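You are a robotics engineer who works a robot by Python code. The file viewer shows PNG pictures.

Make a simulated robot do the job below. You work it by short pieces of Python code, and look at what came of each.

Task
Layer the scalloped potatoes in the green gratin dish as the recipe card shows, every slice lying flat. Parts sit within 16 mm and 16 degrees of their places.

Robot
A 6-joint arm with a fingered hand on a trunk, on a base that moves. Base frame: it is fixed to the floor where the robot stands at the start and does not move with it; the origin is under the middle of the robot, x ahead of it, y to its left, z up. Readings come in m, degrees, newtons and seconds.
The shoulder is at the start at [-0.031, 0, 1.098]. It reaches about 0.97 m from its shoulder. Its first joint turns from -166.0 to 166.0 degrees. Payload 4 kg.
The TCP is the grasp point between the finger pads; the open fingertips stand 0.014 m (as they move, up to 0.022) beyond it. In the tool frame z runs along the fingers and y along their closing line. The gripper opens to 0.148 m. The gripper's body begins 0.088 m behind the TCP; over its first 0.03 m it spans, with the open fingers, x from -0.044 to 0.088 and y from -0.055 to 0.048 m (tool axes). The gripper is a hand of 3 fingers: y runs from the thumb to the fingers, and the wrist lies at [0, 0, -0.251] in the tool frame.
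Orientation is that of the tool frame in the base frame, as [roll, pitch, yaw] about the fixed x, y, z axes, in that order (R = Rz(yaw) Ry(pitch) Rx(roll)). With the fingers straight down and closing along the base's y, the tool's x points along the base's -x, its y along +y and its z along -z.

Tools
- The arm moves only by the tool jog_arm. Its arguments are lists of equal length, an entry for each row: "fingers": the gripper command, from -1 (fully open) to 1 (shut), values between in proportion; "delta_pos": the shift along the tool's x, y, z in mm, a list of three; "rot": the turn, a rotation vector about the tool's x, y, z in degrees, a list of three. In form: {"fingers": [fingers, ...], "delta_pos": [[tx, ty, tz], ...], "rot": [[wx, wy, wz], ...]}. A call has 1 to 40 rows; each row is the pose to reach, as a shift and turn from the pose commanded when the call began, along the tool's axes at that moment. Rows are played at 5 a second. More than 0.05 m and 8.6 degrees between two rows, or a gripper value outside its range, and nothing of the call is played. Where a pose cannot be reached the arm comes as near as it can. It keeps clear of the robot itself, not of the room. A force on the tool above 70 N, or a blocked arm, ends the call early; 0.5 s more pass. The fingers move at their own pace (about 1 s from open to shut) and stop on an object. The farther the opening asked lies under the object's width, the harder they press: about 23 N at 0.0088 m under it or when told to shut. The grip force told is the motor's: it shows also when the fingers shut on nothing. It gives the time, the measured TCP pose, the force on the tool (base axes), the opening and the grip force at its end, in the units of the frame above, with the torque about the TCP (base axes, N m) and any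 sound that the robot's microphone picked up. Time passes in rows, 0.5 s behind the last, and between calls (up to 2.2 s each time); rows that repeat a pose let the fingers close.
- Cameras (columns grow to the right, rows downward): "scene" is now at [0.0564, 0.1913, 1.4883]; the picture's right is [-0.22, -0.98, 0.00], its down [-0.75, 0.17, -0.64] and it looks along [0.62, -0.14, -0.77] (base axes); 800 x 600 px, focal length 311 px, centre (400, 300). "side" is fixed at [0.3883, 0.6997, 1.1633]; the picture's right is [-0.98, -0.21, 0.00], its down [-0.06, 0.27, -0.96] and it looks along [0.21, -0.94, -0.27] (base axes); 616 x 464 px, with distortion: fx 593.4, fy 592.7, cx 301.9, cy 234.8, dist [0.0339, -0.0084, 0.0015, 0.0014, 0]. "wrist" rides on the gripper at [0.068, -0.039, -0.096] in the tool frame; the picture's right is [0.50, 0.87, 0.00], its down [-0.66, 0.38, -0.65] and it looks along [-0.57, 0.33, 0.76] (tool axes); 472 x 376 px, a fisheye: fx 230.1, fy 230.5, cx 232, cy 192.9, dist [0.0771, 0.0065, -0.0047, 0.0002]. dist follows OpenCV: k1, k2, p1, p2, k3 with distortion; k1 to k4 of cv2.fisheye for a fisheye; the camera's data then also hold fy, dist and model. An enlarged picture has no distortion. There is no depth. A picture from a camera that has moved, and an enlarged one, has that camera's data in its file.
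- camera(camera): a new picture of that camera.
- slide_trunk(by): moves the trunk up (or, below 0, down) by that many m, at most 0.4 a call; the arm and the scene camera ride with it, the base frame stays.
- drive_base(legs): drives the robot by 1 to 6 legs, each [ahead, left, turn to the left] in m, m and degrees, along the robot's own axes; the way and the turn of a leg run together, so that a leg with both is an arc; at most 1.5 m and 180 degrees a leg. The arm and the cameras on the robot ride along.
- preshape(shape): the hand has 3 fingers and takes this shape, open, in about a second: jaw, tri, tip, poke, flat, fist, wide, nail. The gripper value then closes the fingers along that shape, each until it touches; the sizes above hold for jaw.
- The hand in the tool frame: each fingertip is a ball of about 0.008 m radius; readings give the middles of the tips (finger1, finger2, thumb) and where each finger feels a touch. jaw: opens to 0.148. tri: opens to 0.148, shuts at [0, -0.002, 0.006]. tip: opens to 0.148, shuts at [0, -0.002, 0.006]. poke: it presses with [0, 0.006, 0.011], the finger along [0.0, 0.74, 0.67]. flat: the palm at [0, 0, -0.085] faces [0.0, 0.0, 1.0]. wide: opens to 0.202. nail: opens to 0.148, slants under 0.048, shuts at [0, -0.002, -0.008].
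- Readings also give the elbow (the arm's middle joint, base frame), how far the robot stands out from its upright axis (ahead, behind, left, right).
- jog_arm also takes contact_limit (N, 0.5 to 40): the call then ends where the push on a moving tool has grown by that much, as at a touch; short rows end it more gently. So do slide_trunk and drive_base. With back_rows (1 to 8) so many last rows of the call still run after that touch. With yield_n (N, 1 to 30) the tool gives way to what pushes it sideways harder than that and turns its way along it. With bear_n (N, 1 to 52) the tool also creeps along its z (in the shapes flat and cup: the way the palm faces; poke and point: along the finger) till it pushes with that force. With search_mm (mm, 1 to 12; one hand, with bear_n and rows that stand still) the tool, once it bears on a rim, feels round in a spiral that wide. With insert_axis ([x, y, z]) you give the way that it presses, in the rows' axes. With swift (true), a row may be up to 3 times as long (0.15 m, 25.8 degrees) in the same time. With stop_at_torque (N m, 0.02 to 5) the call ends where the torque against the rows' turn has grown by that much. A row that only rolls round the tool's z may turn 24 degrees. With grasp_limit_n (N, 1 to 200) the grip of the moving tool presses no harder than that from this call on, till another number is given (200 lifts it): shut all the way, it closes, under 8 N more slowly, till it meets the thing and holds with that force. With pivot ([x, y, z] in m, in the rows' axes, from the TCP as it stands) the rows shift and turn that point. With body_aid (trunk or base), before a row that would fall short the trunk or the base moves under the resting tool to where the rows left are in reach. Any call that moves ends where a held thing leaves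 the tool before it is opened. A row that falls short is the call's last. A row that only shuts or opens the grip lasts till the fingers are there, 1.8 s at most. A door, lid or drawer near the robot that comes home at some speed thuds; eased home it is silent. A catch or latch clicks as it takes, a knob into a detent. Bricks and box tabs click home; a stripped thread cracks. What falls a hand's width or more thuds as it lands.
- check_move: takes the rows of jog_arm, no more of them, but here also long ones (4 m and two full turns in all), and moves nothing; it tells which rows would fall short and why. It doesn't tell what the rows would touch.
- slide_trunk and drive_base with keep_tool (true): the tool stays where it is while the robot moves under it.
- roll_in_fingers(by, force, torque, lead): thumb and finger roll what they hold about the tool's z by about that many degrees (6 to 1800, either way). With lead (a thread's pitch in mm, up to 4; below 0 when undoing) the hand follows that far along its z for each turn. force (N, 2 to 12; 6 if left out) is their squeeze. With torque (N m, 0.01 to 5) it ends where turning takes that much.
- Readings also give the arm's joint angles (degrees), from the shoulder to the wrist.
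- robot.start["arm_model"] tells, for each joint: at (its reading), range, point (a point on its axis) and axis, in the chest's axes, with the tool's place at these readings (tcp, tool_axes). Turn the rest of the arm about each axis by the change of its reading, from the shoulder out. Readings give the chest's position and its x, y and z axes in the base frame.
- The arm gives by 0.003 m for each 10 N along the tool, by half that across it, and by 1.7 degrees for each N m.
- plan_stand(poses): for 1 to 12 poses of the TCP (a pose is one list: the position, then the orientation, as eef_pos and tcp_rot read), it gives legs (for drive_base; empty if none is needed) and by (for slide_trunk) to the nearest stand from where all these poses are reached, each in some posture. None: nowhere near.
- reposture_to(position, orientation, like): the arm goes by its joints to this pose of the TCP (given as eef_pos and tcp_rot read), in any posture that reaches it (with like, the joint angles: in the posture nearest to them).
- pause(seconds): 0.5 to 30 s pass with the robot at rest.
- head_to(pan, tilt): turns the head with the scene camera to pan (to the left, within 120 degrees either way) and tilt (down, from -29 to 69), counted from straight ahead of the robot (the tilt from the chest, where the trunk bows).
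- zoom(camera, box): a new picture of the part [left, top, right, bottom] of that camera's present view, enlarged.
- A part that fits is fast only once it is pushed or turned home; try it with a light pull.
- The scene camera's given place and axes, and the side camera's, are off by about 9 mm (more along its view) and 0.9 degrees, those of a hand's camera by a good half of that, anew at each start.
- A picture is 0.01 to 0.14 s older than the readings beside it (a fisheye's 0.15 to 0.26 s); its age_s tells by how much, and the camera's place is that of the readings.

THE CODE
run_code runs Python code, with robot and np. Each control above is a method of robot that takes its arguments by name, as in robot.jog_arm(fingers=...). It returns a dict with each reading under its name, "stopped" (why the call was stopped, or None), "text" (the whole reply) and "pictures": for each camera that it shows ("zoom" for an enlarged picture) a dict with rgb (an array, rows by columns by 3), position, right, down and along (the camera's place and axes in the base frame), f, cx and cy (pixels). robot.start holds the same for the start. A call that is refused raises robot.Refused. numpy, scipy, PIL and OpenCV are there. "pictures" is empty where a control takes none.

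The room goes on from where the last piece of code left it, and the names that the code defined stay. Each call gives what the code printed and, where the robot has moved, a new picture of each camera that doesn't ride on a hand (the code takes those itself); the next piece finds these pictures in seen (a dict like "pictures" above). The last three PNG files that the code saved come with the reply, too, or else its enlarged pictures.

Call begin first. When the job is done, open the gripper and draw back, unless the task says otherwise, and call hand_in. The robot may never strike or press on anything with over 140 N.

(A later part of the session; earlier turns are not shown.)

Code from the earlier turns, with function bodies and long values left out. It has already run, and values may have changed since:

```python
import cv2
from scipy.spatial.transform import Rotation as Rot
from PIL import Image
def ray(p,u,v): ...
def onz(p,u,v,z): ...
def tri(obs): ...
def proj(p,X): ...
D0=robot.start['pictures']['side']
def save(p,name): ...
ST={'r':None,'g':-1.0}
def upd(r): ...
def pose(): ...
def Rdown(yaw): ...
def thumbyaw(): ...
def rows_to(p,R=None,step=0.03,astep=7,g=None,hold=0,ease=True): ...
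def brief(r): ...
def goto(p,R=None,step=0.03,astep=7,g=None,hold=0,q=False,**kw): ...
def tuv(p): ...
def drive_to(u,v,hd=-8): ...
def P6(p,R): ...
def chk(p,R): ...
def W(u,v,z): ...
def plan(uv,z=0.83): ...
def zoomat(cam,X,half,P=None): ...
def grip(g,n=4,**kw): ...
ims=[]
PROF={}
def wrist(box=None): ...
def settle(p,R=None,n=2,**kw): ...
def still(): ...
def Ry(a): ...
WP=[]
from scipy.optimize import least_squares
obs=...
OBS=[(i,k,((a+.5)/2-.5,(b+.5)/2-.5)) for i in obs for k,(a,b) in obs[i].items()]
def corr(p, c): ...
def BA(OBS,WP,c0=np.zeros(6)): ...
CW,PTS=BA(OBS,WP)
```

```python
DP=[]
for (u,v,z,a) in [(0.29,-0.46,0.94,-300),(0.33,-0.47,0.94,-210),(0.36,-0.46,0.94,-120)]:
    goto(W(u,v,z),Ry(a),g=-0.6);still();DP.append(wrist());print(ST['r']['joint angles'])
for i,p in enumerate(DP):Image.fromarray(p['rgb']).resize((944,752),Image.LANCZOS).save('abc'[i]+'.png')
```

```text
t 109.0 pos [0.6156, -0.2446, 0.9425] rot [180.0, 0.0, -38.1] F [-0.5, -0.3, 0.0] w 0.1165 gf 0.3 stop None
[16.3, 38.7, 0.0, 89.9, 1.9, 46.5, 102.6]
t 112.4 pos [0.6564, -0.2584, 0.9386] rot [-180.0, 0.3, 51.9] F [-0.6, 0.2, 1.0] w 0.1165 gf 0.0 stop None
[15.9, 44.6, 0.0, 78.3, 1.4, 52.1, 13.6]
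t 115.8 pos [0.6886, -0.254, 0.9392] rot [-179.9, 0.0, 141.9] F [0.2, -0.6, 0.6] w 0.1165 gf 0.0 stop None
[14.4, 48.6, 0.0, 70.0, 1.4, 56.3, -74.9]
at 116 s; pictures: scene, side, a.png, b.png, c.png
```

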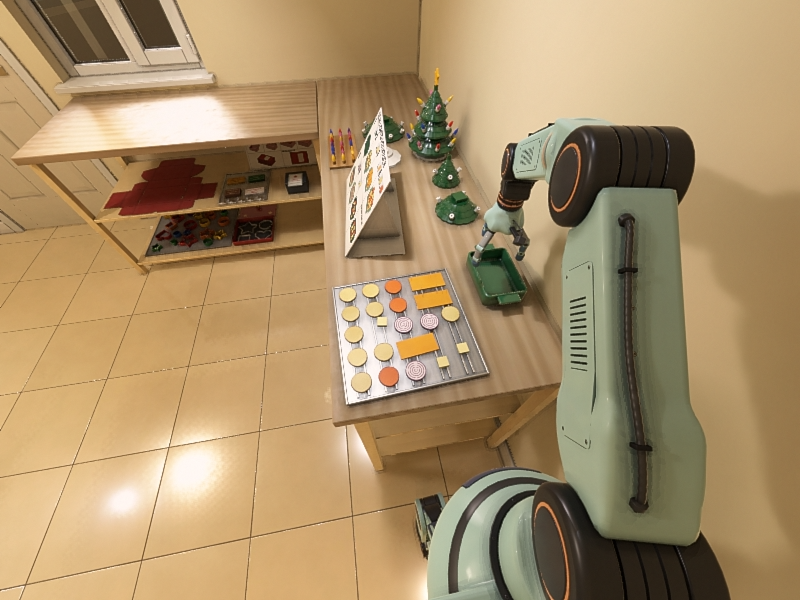

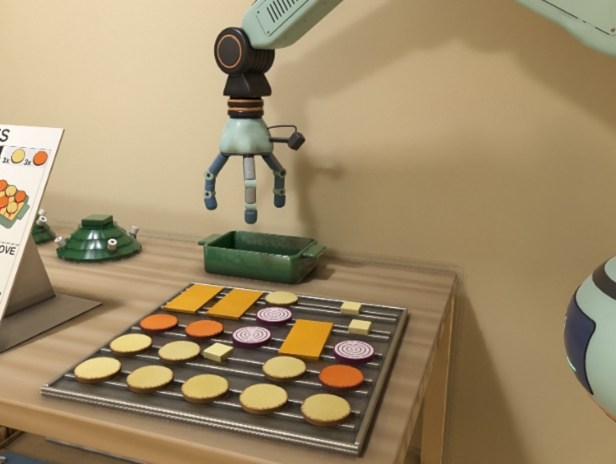

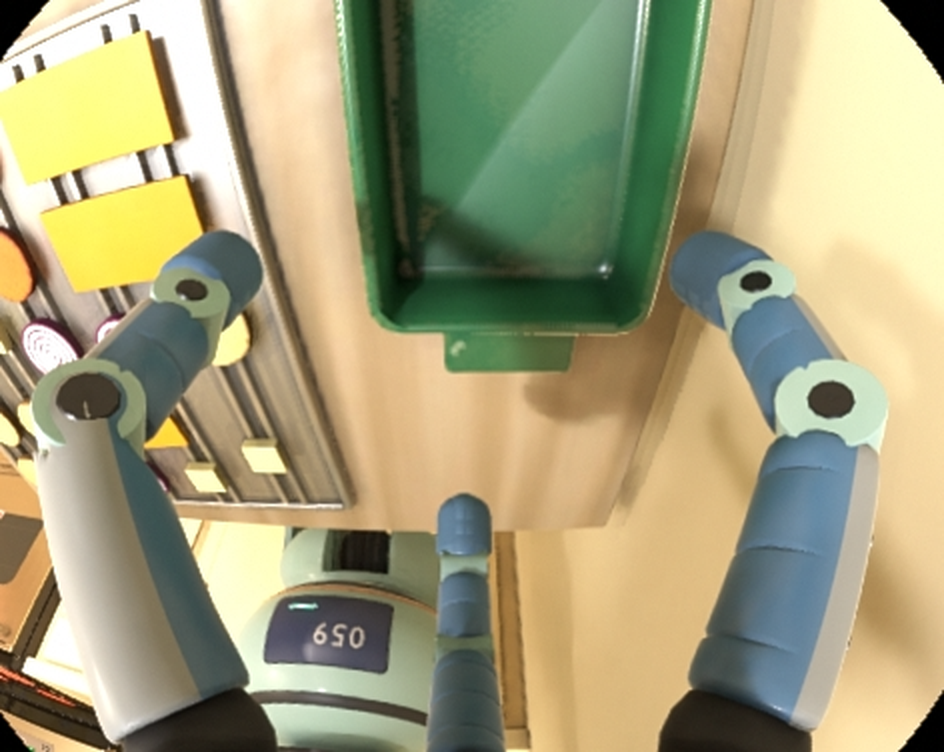

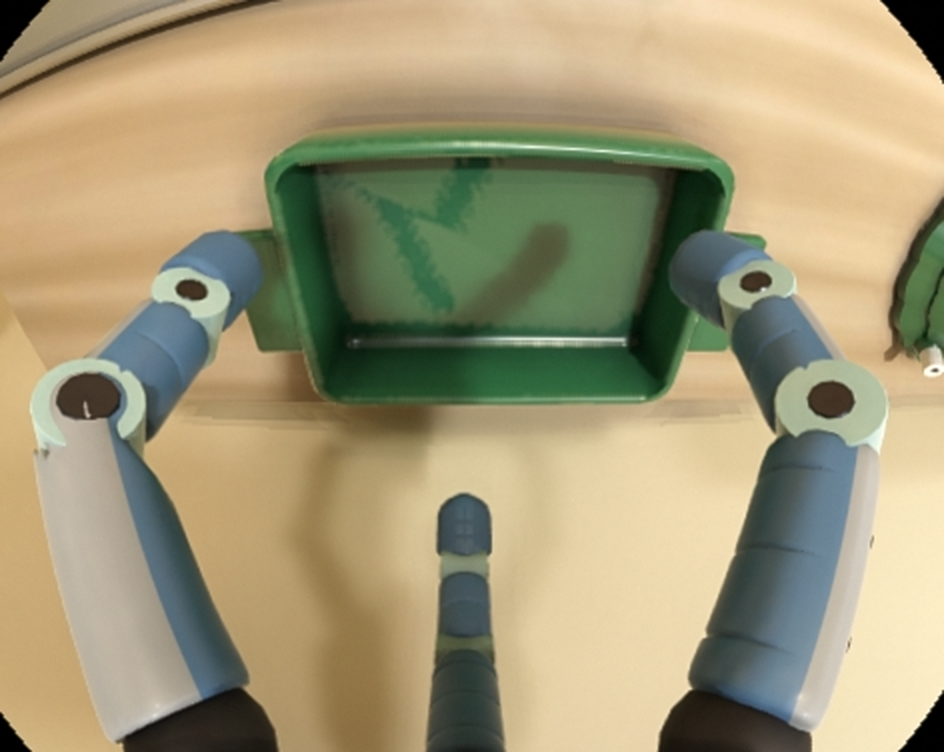

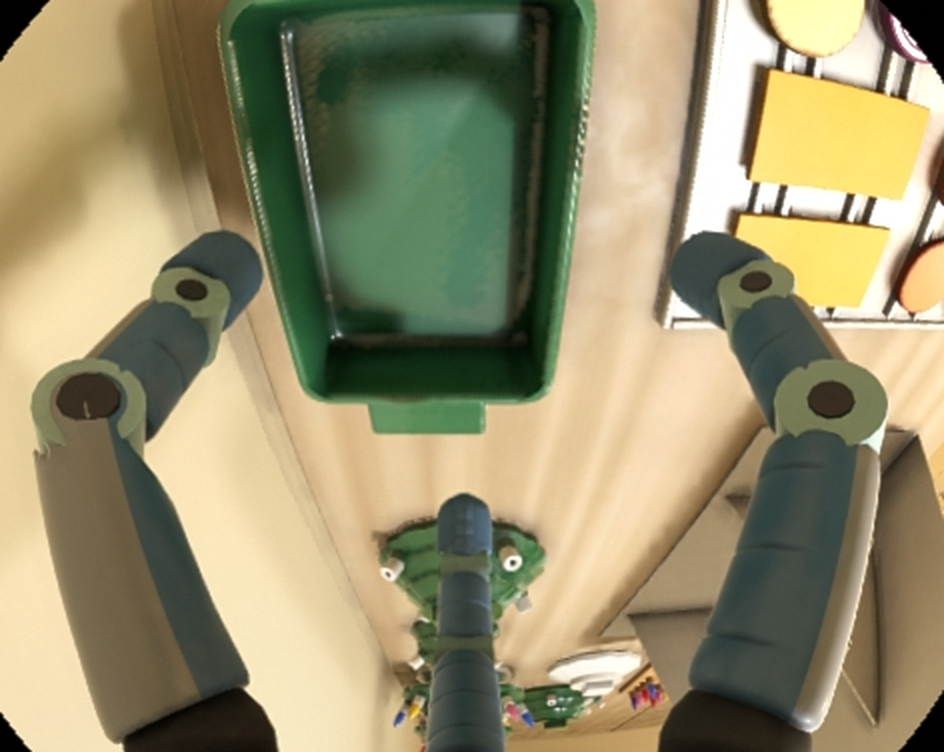

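```python
DQ=[corr(p,CW) for p in DP]
h=lambda a,b:((a+.5)/2-.5,(b+.5)/2-.5)
for n,o in [('near h R',[(0,568,370),(1,259,350)]),('far h R',[(1,728,350),(2,373,432)]),('far h L',[(1,765,238),(2,484,432)])]:
    X,e=tri([(DQ[i],*h(a,b)) for i,a,b in o]);print(n,X,np.round(e,4),tuv(X))
def ortho(p,fr,a0,a1,b0,b1,z,s=4000,grid=0.01,lab=0.05):
    # fr(a,b,z)->world ; picture: right=-b , up=+a  (as the robot sees it)
    A=np.arange(a1,a0,-1/s);B=np.arange(b1,b0,-1/s)
    o=fr(0,0,z);ea=fr(1,0,z)-o;eb=fr(0,1,z)-o
    X=o+A[:,None,None]*ea+B[None,:,None]*eb
    uv=proj(p,X.reshape(-1,3)).reshape(len(A),len(B),2).astype(np.float32)
    im=cv2.remap(np.ascontiguousarray(p['rgb']).astype(np.uint8),uv[...,0],uv[...,1],cv2.INTER_CUBIC)
    if grid:
        ov=im.copy()
        for a in np.arange(np.ceil(a0/grid),a1/grid)*grid:
            y=int(round((a1-a)*s));m=abs(a/lab-round(a/lab))<1e-6
            cv2.line(ov,(0,y),(len(B),y),(0,0,255) if m else (255,255,255),1)
            if m:cv2.putText(im,'%d'%round(a*1000),(2,y-2),0,0.45,(0,0,255),1);cv2.putText(ov,'%d'%round(a*1000),(2,y-2),0,0.45,(0,0,255),1)
        for b in np.arange(np.ceil(b0/grid),b1/grid)*grid:
            x=int(round((b1-b)*s));m=abs(b/lab-round(b/lab))<1e-6
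            cv2.line(ov,(x,0),(x,len(A)),(0,0,255) if m else (255,255,255),1)
            if m:cv2.putText(im,'%d'%round(b*1000),(x+2,12),0,0.45,(0,0,255),1);cv2.putText(ov,'%d'%round(b*1000),(x+2,12),0,0.45,(0,0,255),1)
        im=cv2.addWeighted(im,0.65,ov,0.35,0)
    return im
def show(ims,name='a.png',ax=1):Image.fromarray(np.concatenate(ims,ax) if isinstance(ims,list) else ims).save(name)
show([ortho(q,W,0.21,0.47,-0.56,-0.40,0.862,3000) for q in DQ])
```

```text
near h R [ 0.5513 -0.2856  0.8657] [0.0014 0.0014] [ 0.2296 -0.5106]
far h R [ 0.7758 -0.3166  0.8662] [0.0002 0.0002] [ 0.4562 -0.5101]
far h L [ 0.781  -0.2572  0.8682] [0.0004 0.0004] [ 0.4531 -0.4505]
at 116 s; pictures: a.png
```

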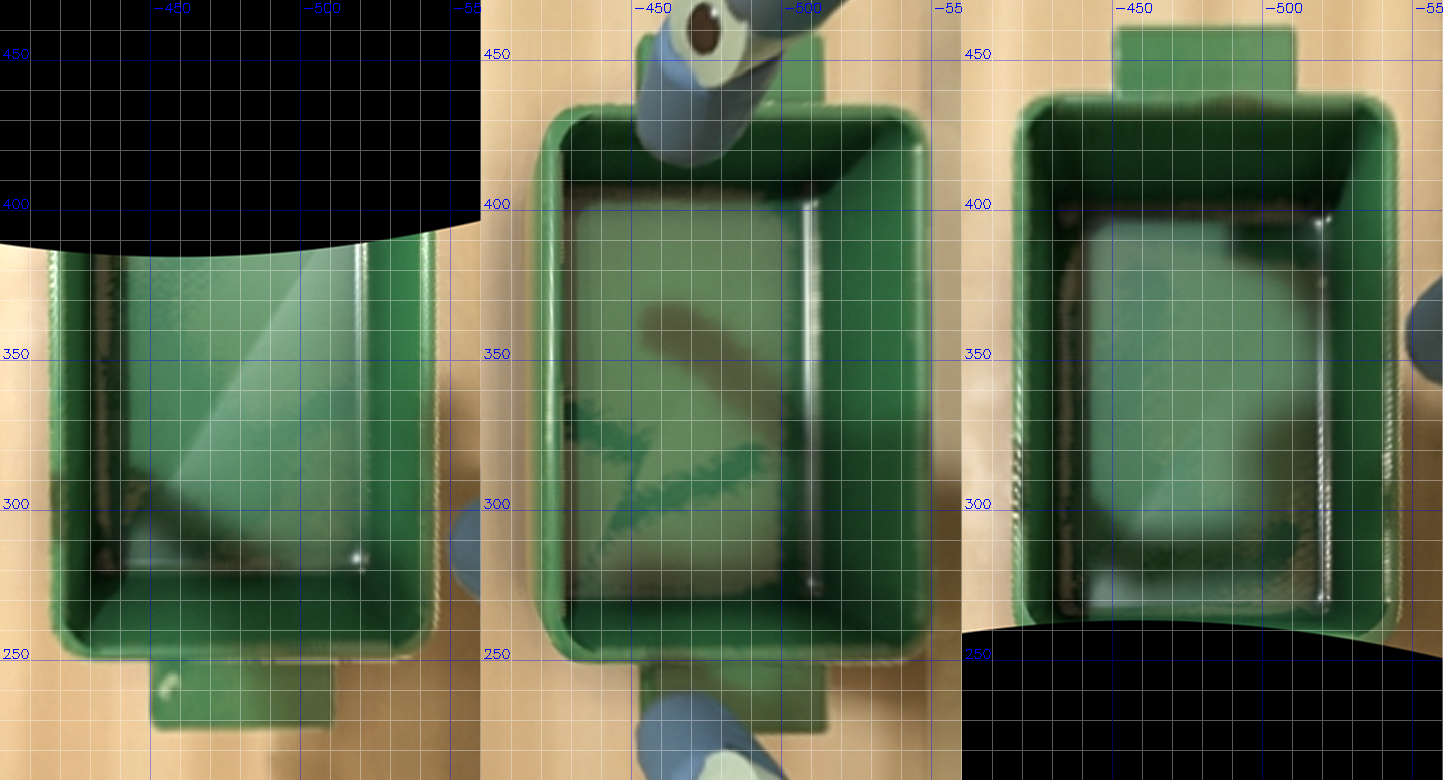

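```python
show([ortho(q,W,0.21,0.47,-0.56,-0.40,0.869,3000) for q in DQ])
r=goto(W(0.342,-0.478,0.92),Ry(-180),g=0.9);r=grip(0.9,4);print(r['fingertips'])
r=settle(W(0.342,-0.478,0.855))
r=goto(W(0.342,-0.478,0.825),step=0.002,contact_limit=2.0);print(r['text'])
r=still();brief(r)
z=zoomat('side',W(0.342,-0.478,0.87),100,D0);save(z,'b.png')
p=wrist();Image.fromarray(p['rgb']).resize((944,752),Image.LANCZOS).save('c.png')
r=goto(W(0.342,-0.478,0.9))
```

```text
t 118.6 pos [0.6669, -0.2682, 0.9204] rot [179.7, 0.1, 82.1] F [-0.9, -0.4, 0.2] w 0.0117 gf 5.2 stop None
[[0.0102, 0.0061, 0.0062], [-0.0104, 0.006, 0.0061], [-0.0007, -0.0114, 0.006]]
t 123.7 pos [0.6665, -0.2679, 0.8403] rot [179.7, -0.2, 82.1] F [0.4, 1.0, 0.4] w 0.0071 gf 0.1 stop stopped in row 8: the force on the tool changed by as much as was asked; the commanded pose now lies on the row's line, as far along as the tool got
clock: 123.7
eef_pos: [0.6665, -0.2679, 0.8403]
tcp_rot: [179.7, -0.2, 82.1]
contact_force: [0.4, 1.0, 0.4]
wrist_torque: [0.01, 0.01, -0.01]
width: 0.0071
grip_force: 0.1
shape: jaw
fingertips: [[0.0102, 0.0061, 0.0062], [-0.0104, 0.006, 0.0061], [-0.0007, -0.0114, 0.006]]
touch: [-, -, [-0.0014, -0.0133, 0.0154]]
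joint angles: [16.2, 55.9, 0.0, 73.9, 2.2, 45.1, -18.0]
elbow: [0.4158, -0.1489, 1.3084]
joints allow a turn about the tool's z of: [190.0, -150.0]
trunk travel left (down, up): [-0.305, 0.012]
robot x, y, heading: [0.1141, -0.0168, -8.0]
stands out: [0.637, 0.26, 0.345, 0.26]
chest position: [0.0737, -0.0103, 1.1602]
chest axes: [[0.9864, -0.138, -0.0897], [0.1385, 0.9904, 0.0], [0.0888, -0.0124, 0.996]]
head pan, tilt: [-10.0, 55.0]
stopped in row 8: the force on the tool changed by as much as was asked; the commanded pose now lies on the row's line, as far along as the tool got
t 124.2 pos [0.6666, -0.2678, 0.8403] rot [179.7, -0.2, 82.2] F [-0.4, 0.2, 0.3] w 0.0082 gf 0.0 stop None
t 125.1 pos [0.6665, -0.2695, 0.9011] rot [179.7, 0.0, 82.1] F [-0.2, -0.2, 0.3] w 0.0083 gf 0.0 stop None
at 125 s; pictures: scene, side, a.png, b.png, c.png
```

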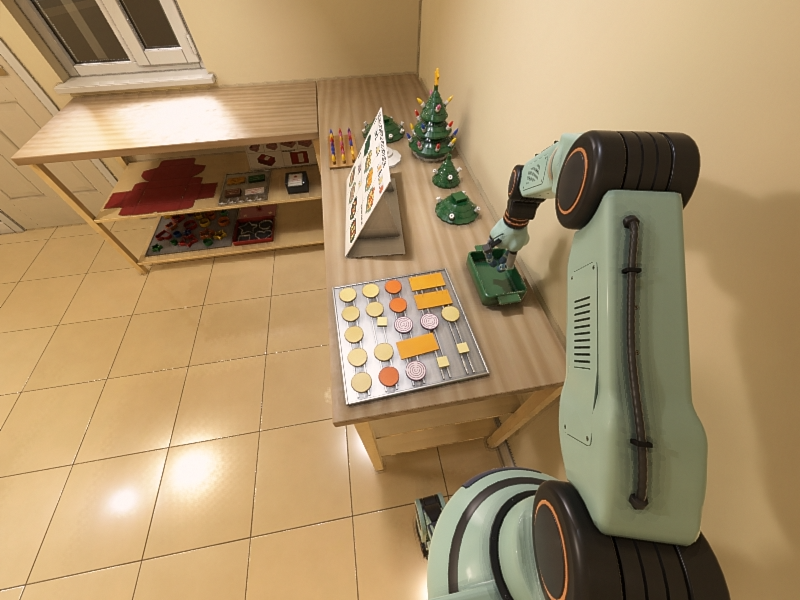

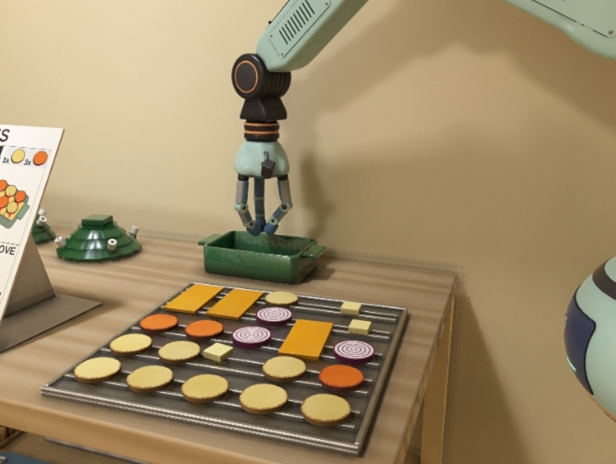

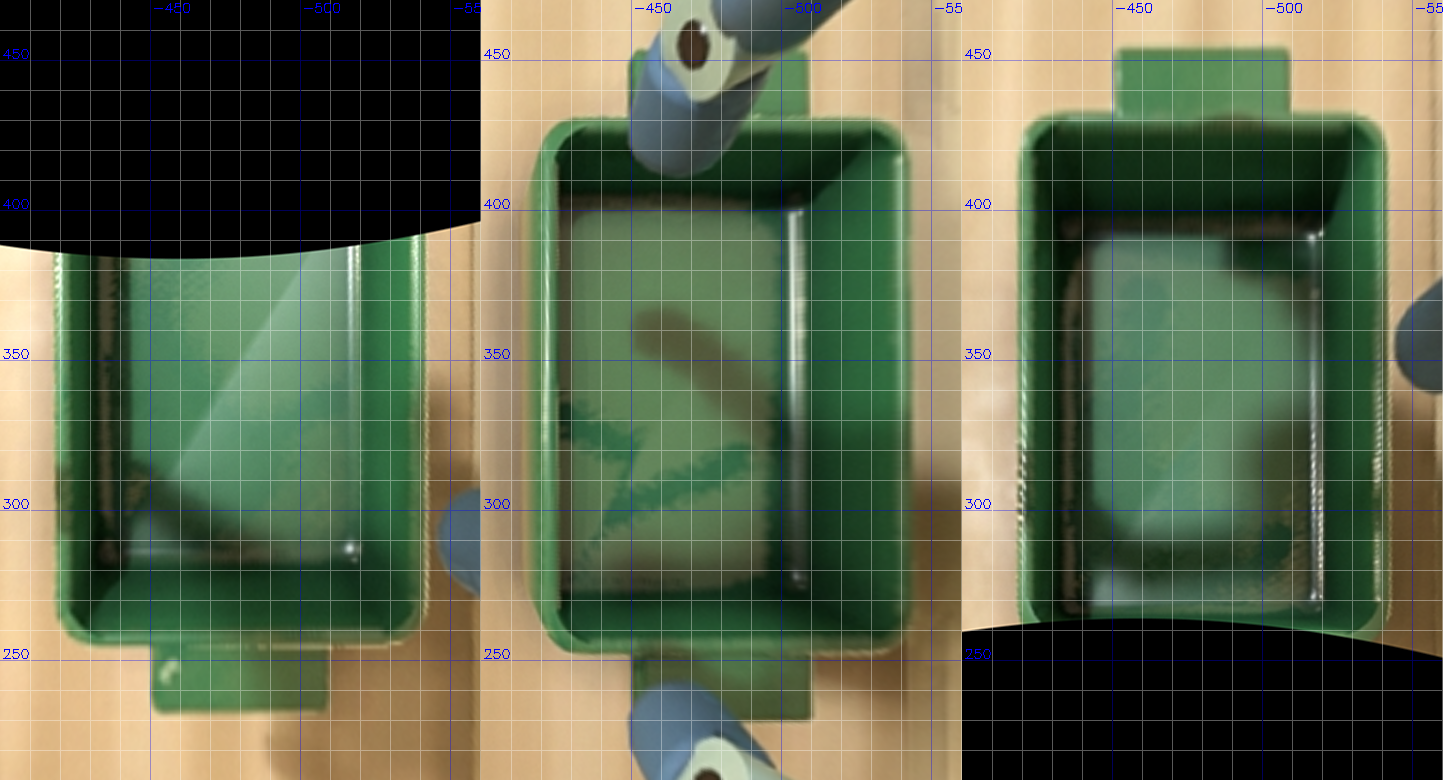

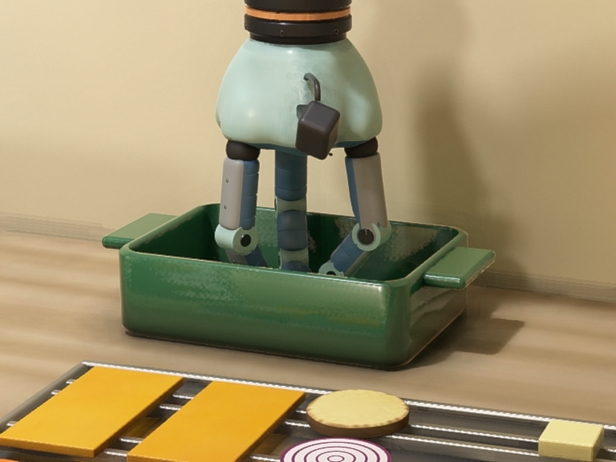

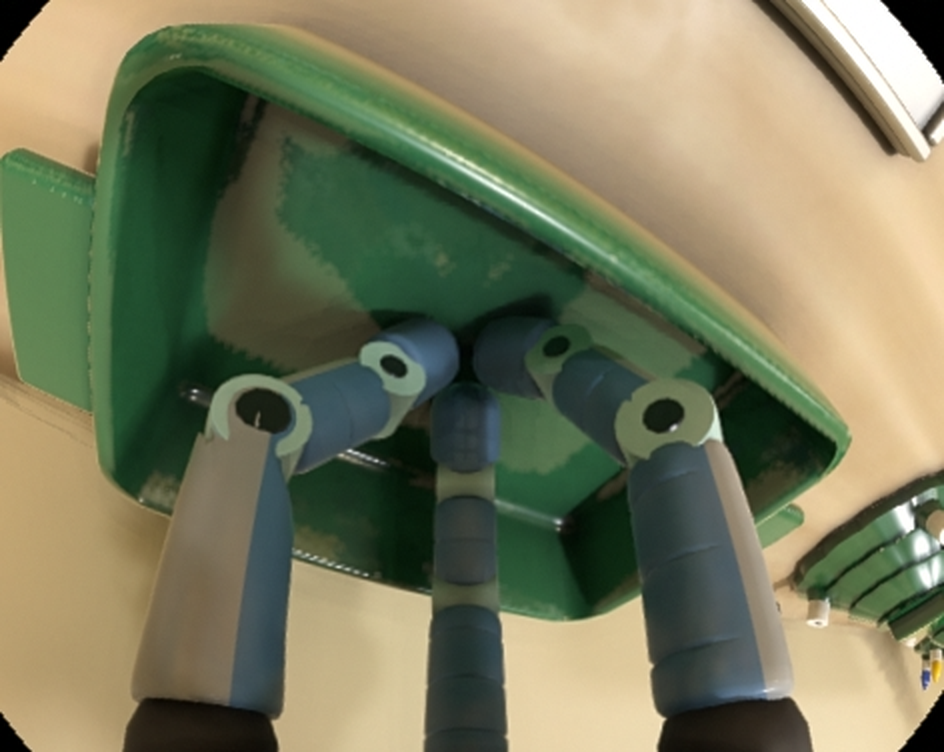

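```python
r=goto(W(0.342,-0.478,0.95),Ry(-120),g=0.0)
ZT=robot.zoom(camera='scene',box=[320,258,500,410])['pictures']['zoom'];save(ZT,'a.png')
ZS=robot.zoom(camera='side',box=[130,215,430,410])['pictures']['zoom'];save(ZS,'b.png')
ZS2=robot.zoom(camera='side',box=[165,315,285,395])['pictures']['zoom'];save(ZS2,'c.png')
for k in PTS:print(k,proj(ZT,PTS[k])[0].round(),proj(ZS,PTS[k])[0].round())
```

```text
t 127.2 pos [0.6685, -0.2688, 0.9504] rot [179.9, -0.3, 142.3] F [0.4, -0.3, 0.0] w 0.0735 gf 0.0 stop None
C1fl [341. 315.] [313. 308.]
C1fr [486. 274.] [353. 237.]
C1nl [362. 382.] [396. 316.]
C1nr [514. 341.] [428. 246.]
C2fl [412. 125.] [158. 231.]
C2fr [545. 100.] [221. 174.]
C2nl [428. 181.] [230. 231.]
C2nr [568. 156.] [284. 182.]
C3fl [390.  56.] [ 73. 216.]
C3fr [519.  33.] [141. 166.]
C3nl [407. 108.] [140. 224.]
C3nr [538.  84.] [198. 177.]
O1 [420. 426.] [470. 298.]
O2 [371. 242.] [258. 269.]
O3 [474. 228.] [304. 226.]
at 127 s; pictures: scene, side, a.png, b.png, c.png
```

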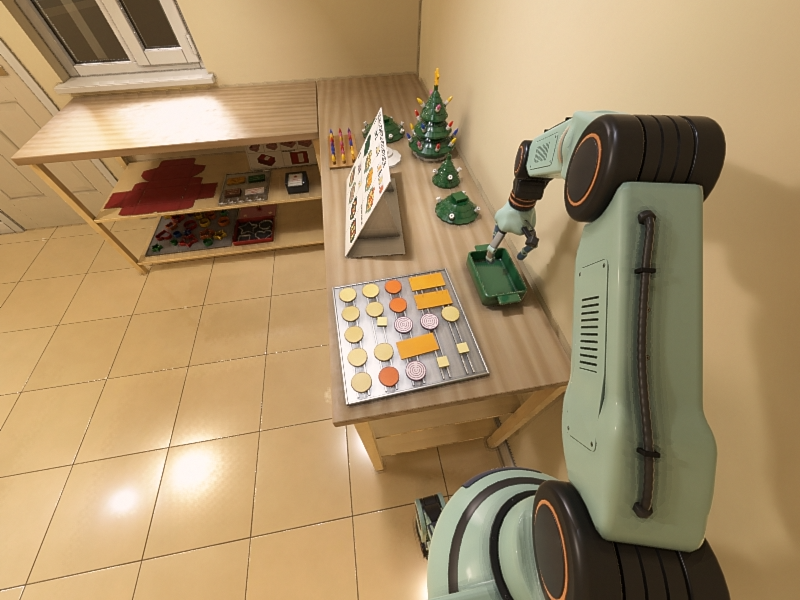

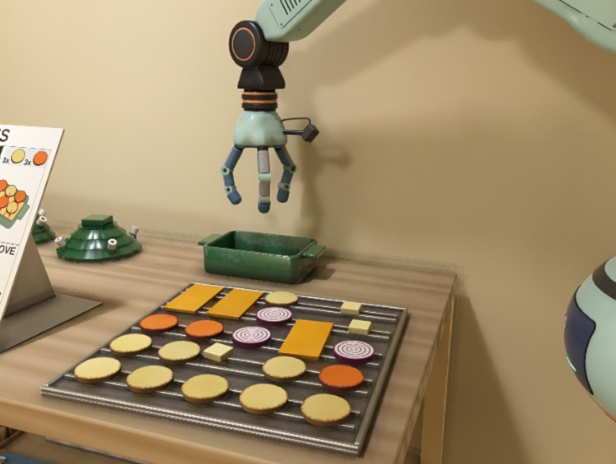

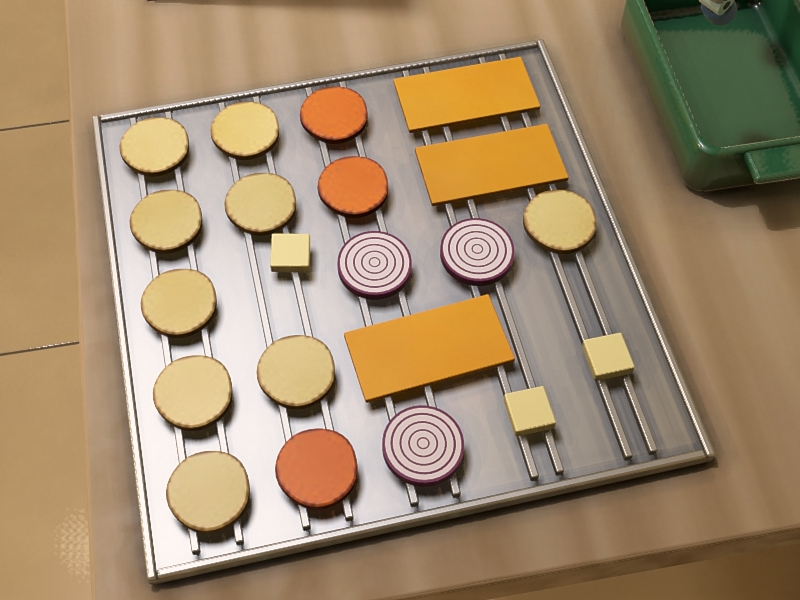

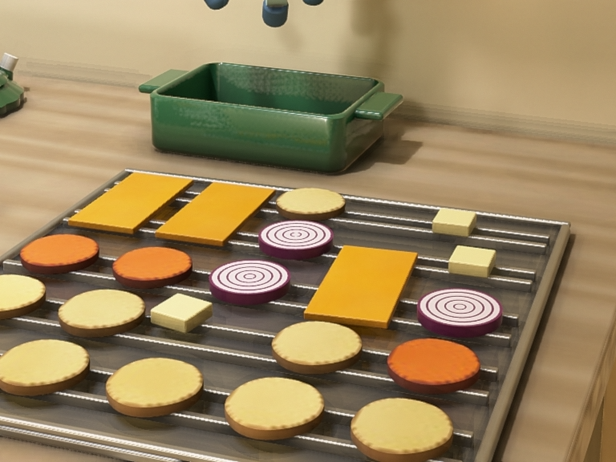

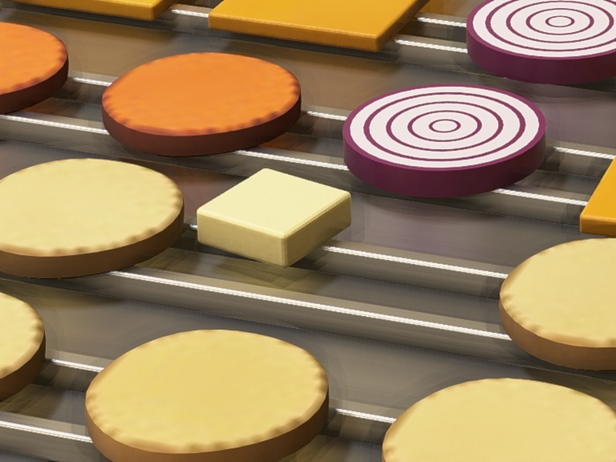

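```python
oT={'C1fl':(345,333),'C1fr':(488,294),'C1nl':(366,401),'C1nr':(514,358),'C2fl':(415,147),'C2fr':(549,124),'C2nl':(432,203),'C2nr':(568,178),'C3fl':(394,79),'C3fr':(521,56),'C3nl':(409,130),'C3nr':(540,106),'O1':(422,442),'O2':(375,262),'O3':(477,249)}
oS={'C1fl':(305,313),'C1fr':(343,246),'C1nl':(387,323),'C1nr':(418,252),'C2fl':(156,235),'C2fr':(213,182),'C2nl':(222,241),'C2nr':(275,189),'C3fl':(69,222),'C3fr':(135,173),'C3nl':(134,229),'C3nr':(192,180),'O1':(460,307),'O2':(250,276),'O3':(296,235),'HfL':(139,85),'HfR':(172,69),'HnL':(386,113),'HnR':(404,95)}
allW=WP+DP
OB2=OBS+[(3,'HnR',h(568,370)),(4,'HnR',h(259,350)),(4,'HfR',h(728,350)),(5,'HfR',h(373,432)),(4,'HfL',h(765,238)),(5,'HfL',h(484,432)),(3,'HnL',h(448,370)),(5,'C2nr',h(770,69)),(5,'C2nl',h(930,105)),(5,'C2fl',h(900,198)),(5,'C2fr',h(748,179)),(5,'C3nr',h(738,213)),(5,'C3nl',h(890,227)),(5,'C3fl',h(863,307)),(3,'C3fr',h(148,31)),(3,'C3nr',h(174,141)),(3,'C3nl',h(27,183)),(3,'C2fr',h(186,175)),(3,'C2fl',h(41,212)),(3,'C2nl',h(76,291)),(3,'O2',h(50,346))]
def corrF(p,c):
    q=dict(p);dR=Rot.from_rotvec(c[:3])
    for k in('right','down','along'):q[k]=dR.apply(np.array(p[k]))
    q['position']=np.array(p['position'])+c[3:6];return q
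names=sorted({k for _,k,_ in OB2})
X0=np.array([PTS[k] if k in PTS else W(*{'HfL':(.454,-.45),'HfR':(.454,-.51),'HnL':(.231,-.45),'HnR':(.231,-.51)}[k],0.866) for k in names]);n=len(allW)
def f(x):
    c=x[:6];cT=x[6:12];cS=x[12:18];e=x[18:18+6*n].reshape(n,6);X=x[18+6*n:].reshape(-1,3)
    Q=[corr(p,c+e[i]) for i,p in enumerate(allW)];QT=corrF(ZT,cT);QS=corrF(ZS,cS)
    res=[(proj(Q[i],X[names.index(k)])[0]-uv)/0.4 for i,k,uv in OB2]
    res+=[((proj(QT,X[[names.index(k) for k in oT]])-np.array(list(oT.values())))/1.0).ravel(),((proj(QS,X[[names.index(k) for k in oS]])-np.array(list(oS.values())))/1.0).ravel()]
    zc=X[[i for i,k in enumerate(names) if k[0]=='C'],2];zo=X[[i for i,k in enumerate(names) if k[0]=='O'],2];zh=X[[i for i,k in enumerate(names) if k[0]=='H'],2]
    return np.concatenate(res+[(zc-zc.mean())/2e-4,(zo-zo.mean())/2e-4,(zh-zh.mean())/3e-4,c[:3]/0.01,c[3:]/0.005,cT[:3]/0.016,cT[3:]/0.009,cS[:3]/0.016,cS[3:]/0.009,(e[:,:3]/0.002).ravel(),(e[:,3:]/0.0005).ravel()])
s=least_squares(f,np.concatenate([CW,np.zeros(12+6*n),X0.ravel()]),loss='soft_l1',x_scale=0.001)
CW=s.x[:6];CT=s.x[6:12];CS=s.x[12:18];PTS=dict(zip(names,s.x[18+6*n:].reshape(-1,3)))
print('rms',np.sqrt(np.mean(s.fun**2)))
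for c in (CW,CT,CS):print(np.degrees(c[:3]),c[3:]*1000)
for k,X in PTS.items():print(k,tuv(X)*1000,round(X[2],4))
show(ortho(corrF(ZT,CT),W,0.05,0.42,-0.37,0.0,0.838,3000))
```

```text
rms 1.1383833864923463
[ 0.1445  0.1581 -0.1289] [ 1.4888 -0.5399  2.2269]
[-0.0248 -0.7939  0.3002] [ 0.636  -2.8736  2.5732]
[ 0.0417  0.1432 -0.2994] [ 1.1041 -8.7384  4.51  ]
C1fl [ 180.08   -161.1429] 0.8391
C1fr [ 192.2751 -258.4434] 0.8392
C1nl [ 131.7045 -166.2467] 0.8391
C1nr [ 143.1341 -264.3146] 0.8392
C2fl [ 318.7347 -235.1143] 0.839
C2fr [ 323.9925 -333.2318] 0.8392
C2nl [ 269.5898 -236.5526] 0.8393
C2nr [ 274.8749 -335.4323] 0.8392
C3fl [ 384.0487 -231.4892] 0.8392
C3fr [ 389.0603 -330.227 ] 0.8392
C3nl [ 335.1757 -234.2022] 0.8391
C3nr [ 340.2584 -331.7528] 0.8391
HfL [ 452.3972 -450.6571] 0.8675
HfR [ 453.7248 -508.7163] 0.8674
HnL [ 231.6137 -452.7346] 0.8674
HnR [ 231.8093 -509.8128] 0.8673
O1 [  96.4388 -195.252 ] 0.842
O2 [ 228.0161 -188.9186] 0.842
O3 [ 226.3961 -258.4997] 0.8419
at 127 s; pictures: a.png
```

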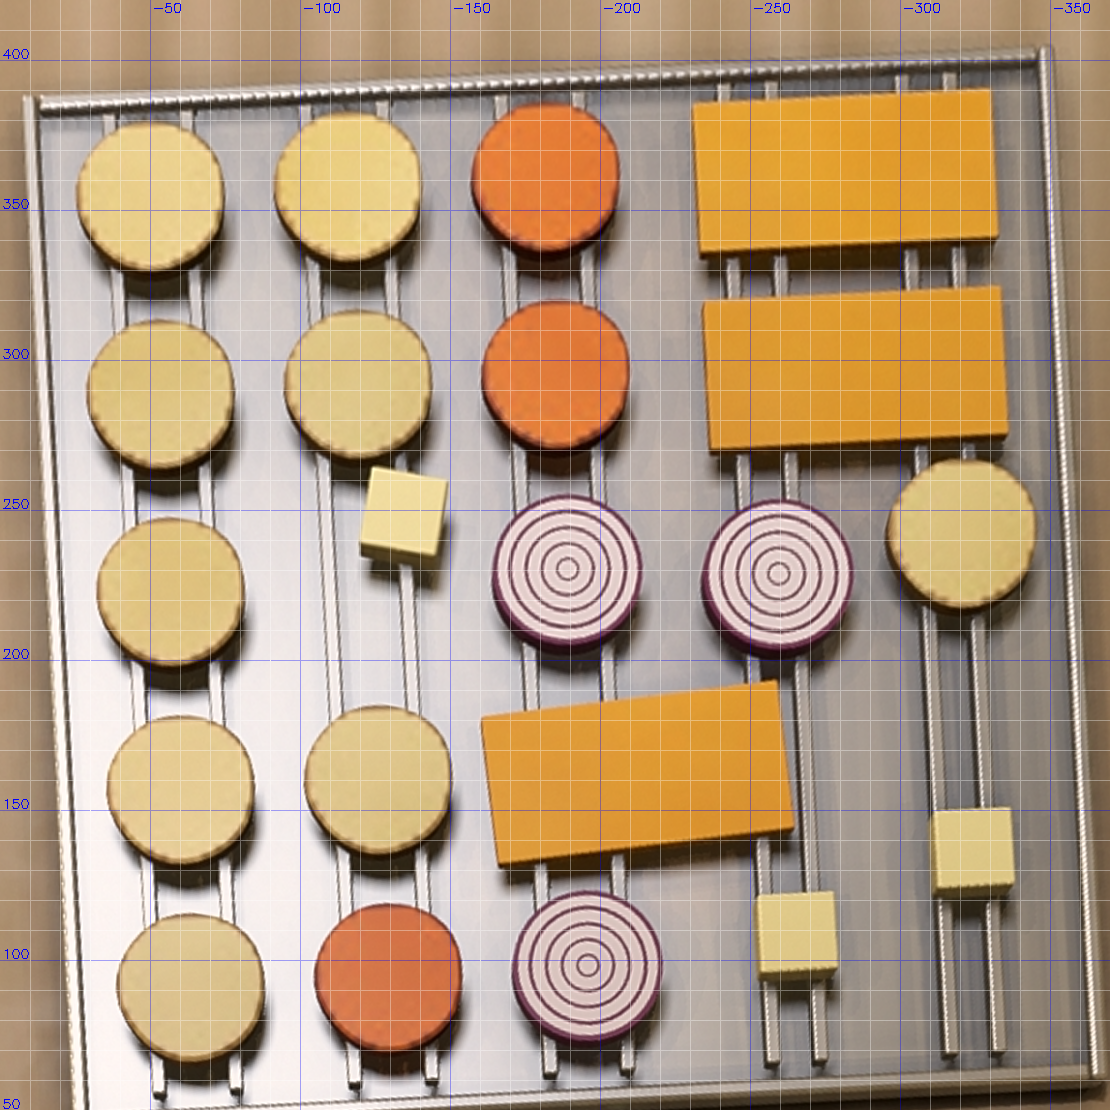

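```python
def gw(w):return float(np.clip(1-w/0.0735,-1,1))
def tips_w(r=None):
    r=r or ST['r'];p,R=pose();return p+R.apply(np.array(r['fingertips']))
def probe(u,v,a,z0,z1,g,lim=1.5):
    goto(W(u,v,0.875),Ry(a),g=g,q=True);settle(W(u,v,z0),Ry(a))
    r=goto(W(u,v,z1),Ry(a),step=0.0015,contact_limit=lim,q=True)
    p,R=pose();t=r.get('touch');print('  touch',t)
    if t:
        for k in t:
            if k is not None and not isinstance(k,str):
                X=p+R.apply(k);print('   at',tuv(X)*1000,round(X[2],4))
    goto(W(u,v,0.875),q=True)
goto(W(0.17,-0.36,0.93),Ry(-270),g=gw(0.122));grip(gw(0.122));print(ST['r']['fingertips'])
rr=-ST['r']['fingertips'][2][1]
probe(0.17,-0.289-rr,-270,0.852,0.832,gw(0.122))
probe(0.17,-0.3115-rr,-270,0.856,0.836,gw(0.122))
```

```text
t 132.0 pos [0.5133, -0.1286, 0.9293] rot [179.7, -0.3, -8.4] F [-0.6, 0.3, -0.9] w 0.1225 gf 0.0 stop None
[[0.0601, 0.035, 0.0065], [-0.0602, 0.0355, 0.0061], [-0.0007, -0.0695, 0.0063]]
t 138.1 pos [0.5139, -0.1269, 0.8393] rot [179.8, 0.3, -8.3] F [0.1, -0.5, 1.0] w 0.1225 gf 0.0 stop stopped in row 11: the force on the tool changed by as much as was asked; the commanded pose now lies on the row's line, as far along as the tool got
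  touch [None, None, [0.0012, -0.0718, 0.0146]]
   at [ 171.9734 -286.9231] 0.8244
t 143.3 pos [0.5102, -0.1477, 0.8452] rot [-179.6, -0.2, -8.2] F [1.3, 1.3, -0.2] w 0.1233 gf 0.1 stop stopped in row 10: the force on the tool changed by as much as was asked; the commanded pose now lies on the row's line, as far along as the tool got
  touch [None, None, [0.0002, -0.0691, 0.0127]]
   at [ 170.1905 -310.5917] 0.833
at 144 s; pictures: scene, side
```

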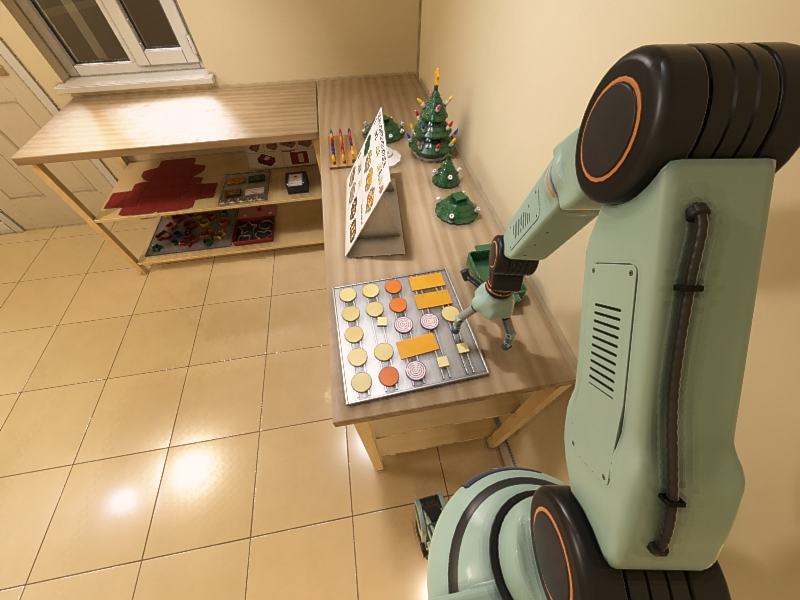

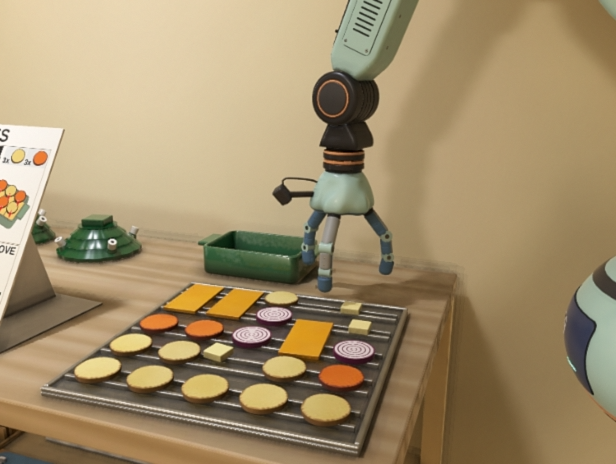

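```python
def probe(u,v,a,z0,z1,g,lim=1.5,zs=0.875):
    goto(W(u,v,zs),Ry(a),g=g,q=True);settle(W(u,v,z0),Ry(a))
    r=goto(W(u,v,z1),Ry(a),step=0.0015,contact_limit=lim,q=True)
    p,R=pose();t=r.get('touch');print('  touch',t,'tip centres z',tips_w()[:,2])
    if t:
        for k in t:
            if k is not None and not isinstance(k,str):
                X=p+R.apply(k);print('   at',tuv(X)*1000,round(X[2],4))
    goto(W(u,v,zs),q=True)
probe(0.15,-0.3595-rr,-270,0.856,0.836,gw(0.122))
goto(W(0.157,-0.2,0.9),q=True)
probe(0.157,-0.060-rr,-270,0.862,0.846,gw(0.122))
goto(W(0.2,-0.2,0.93),q=True);goto(W(0.342,-0.35,0.93),Ry(-90),q=True) if False else None
print(ST['r']['joint angles'])
```

```text
t 149.2 pos [0.4849, -0.1935, 0.8427] rot [-179.9, 0.2, -8.2] F [-0.4, -0.5, 0.5] w 0.1234 gf 0.0 stop stopped in row 10: the force on the tool changed by as much as was asked; the commanded pose now lies on the row's line, as far along as the tool got
  touch [None, None, [0.0, -0.0669, 0.0129]] tip centres z [0.8359 0.8367 0.8369]
   at [ 151.2157 -361.7306] 0.8299
t 156.8 pos [0.5317, 0.1014, 0.8539] rot [179.7, -0.1, -8.1] F [0.5, 0.2, -0.2] w 0.1234 gf 0.1 stop stopped in row 7: the force on the tool changed by as much as was asked; the commanded pose now lies on the row's line, as far along as the tool got
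  touch None tip centres z [0.8477 0.8479 0.8476]
[-12.9, 29.1, 0.0, 112.3, -2.3, 33.5, 105.0]
at 159 s; pictures: scene, side
```

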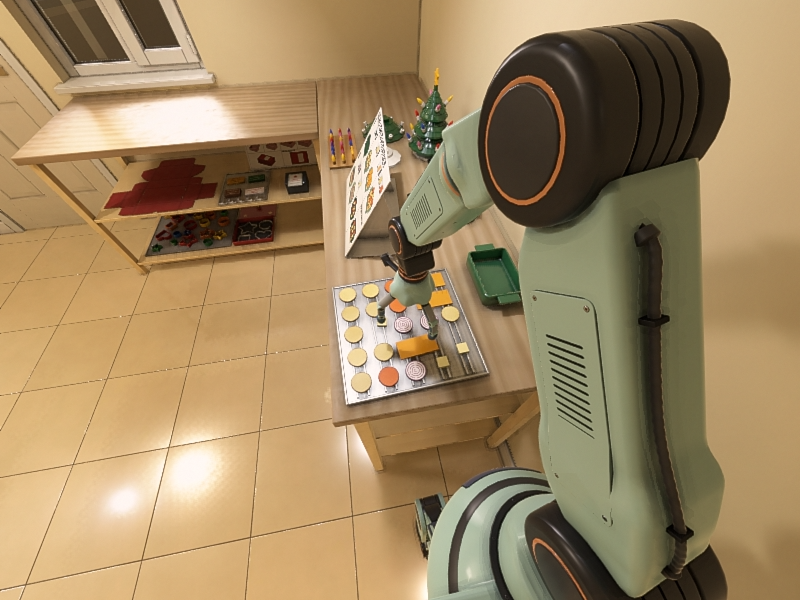

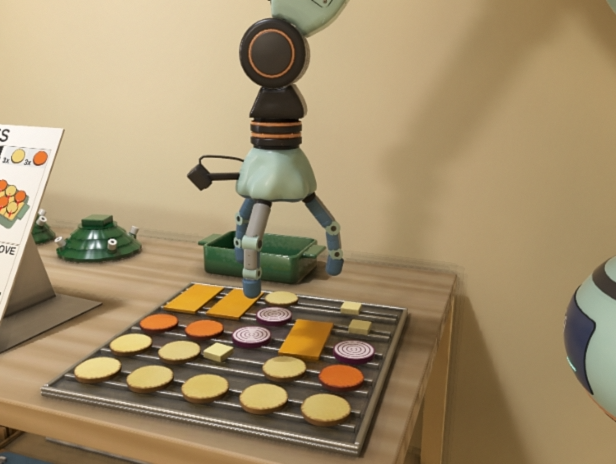

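```python
f0=f
def f2(x):
    X=x[18+6*n:].reshape(-1,3);zc=X[[i for i,k in enumerate(names) if k[0]=='C'],2]
    return np.concatenate([f0(x),[(zc.mean()-0.8362)/1e-4]])
s=least_squares(f2,s.x,loss='soft_l1',x_scale=0.001)
CW=s.x[:6];CT=s.x[6:12];CS=s.x[12:18];PTS=dict(zip(names,s.x[18+6*n:].reshape(-1,3)))
for c in (CW,CT,CS):print(np.degrees(c[:3]),c[3:]*1000)
for k in ('HfL','HfR','HnL','HnR','O1','O2','O3'):print(k,tuv(PTS[k])*1000,round(PTS[k][2],4))
goto(W(0.342,-0.46,0.95),Ry(-210),g=-0.6,q=True)
def scene_zoom(box):
    return corrF(robot.zoom(camera='scene',box=box)['pictures']['zoom'],CT)
TRAYBOX=[320,258,500,410]
ZT2=scene_zoom(TRAYBOX);print(ZT2['position']-corrF(ZT,CT)['position'],ZT2['along']-corrF(ZT,CT)['along'])
def fit_disc(p,fr,c,z,R=0.0245,s=4000,verbose=False):
    # find the top face's outline by the strongest radial colour edge
    c=np.array(c,float)
    for it in range(3):
        th=np.radians(np.arange(0,360,5));rs=np.arange(R-0.006/(1+it),R+0.006/(1+it),0.0002)
        o=fr(0,0,z);ea=fr(1,0,z)-o;eb=fr(0,1,z)-o
        A=c[0]+np.cos(th)[:,None]*rs;B=c[1]+np.sin(th)[:,None]*rs
        uv=proj(p,(o+A[...,None]*ea+B[...,None]*eb).reshape(-1,3)).reshape(len(th),len(rs),2).astype(np.float32)
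        im=cv2.remap(p['rgb'].astype(np.float32),uv[...,0],uv[...,1],cv2.INTER_LINEAR)
        g=np.linalg.norm(im[:,4:]-im[:,:-4],axis=2);k=g.argmax(1)+2
        pa=A[np.arange(len(th)),k];pb=B[np.arange(len(th)),k]
        sol=least_squares(lambda x:np.hypot(pa-x[0],pb-x[1])-x[2],[c[0],c[1],R],loss='cauchy',f_scale=0.0004,x_scale=0.001)
        c=sol.x[:2]
    return c,sol.x[2],np.median(abs(sol.fun))
IT={'P1':(91,-63.5),'P2':(157,-60),'P3':(223,-56.5),'P4':(289,-53.5),'P5':(355,-50),'P6':(160,-126),'P7':(292,-119),'P8':(358,-116),'P9':(242,-320),'S1':(94,-129),'S2':(295,-185),'S3':(361,-182),'O1':(98,-196),'O2':(230,-189),'O3':(228,-259)}
for k in IT:
    c,R_,e=fit_disc(ZT2,W,np.array(IT[k])/1000,0.838);IT[k]=c*1000;print(k,IT[k].round(1),round(R_*1000,1),round(e*1000,2))
show(ortho(ZT2,W,0.04,0.42,-0.37,0.0,0.832,3000))
```

```text
[ 0.1423  0.1591 -0.1275] [ 1.5087 -0.5517  5.0958]
[ 0.0037 -0.7419  0.3067] [ 0.9015 -3.0891  0.7304]
[ 0.0578  0.1429 -0.305 ] [ 1.0686 -8.4282  1.9417]
HfL [ 452.4641 -450.6915] 0.8646
HfR [ 453.7958 -508.7812] 0.8645
HnL [ 231.5747 -452.752 ] 0.8644
HnR [ 231.7594 -509.8599] 0.8644
O1 [  96.3919 -195.228 ] 0.839
O2 [ 228.0178 -188.8847] 0.839
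O3 [ 226.394  -258.4938] 0.839
[ 0.0004 -0.0006  0.    ] [-0.0003  0.0002 -0.0003]
P1 [ 89.9 -63.6] 24.7 0.22
P2 [155.5 -60.3] 24.8 0.12
P3 [221.3 -56.9] 24.8 0.21
P4 [287.1 -53.5] 24.8 0.25
P5 [352.4 -50. ] 24.7 0.3
P6 [ 158.9 -125.9] 24.8 0.24
P7 [ 290.3 -119.2] 24.9 0.23
P8 [ 355.6 -115.8] 24.5 0.34
P9 [ 240.6 -320.2] 24.5 0.21
S1 [  93.1 -129.3] 24.7 0.24
S2 [ 293.8 -185. ] 24.8 0.26
S3 [ 359.4 -181.6] 24.9 0.39
O1 [  97.1 -195.4] 23.3 0.02
O2 [ 229.1 -188. ] 23.9 0.3
O3 [ 227.4 -258.8] 23.5 0.22
at 161 s; pictures: scene, side, a.png
```

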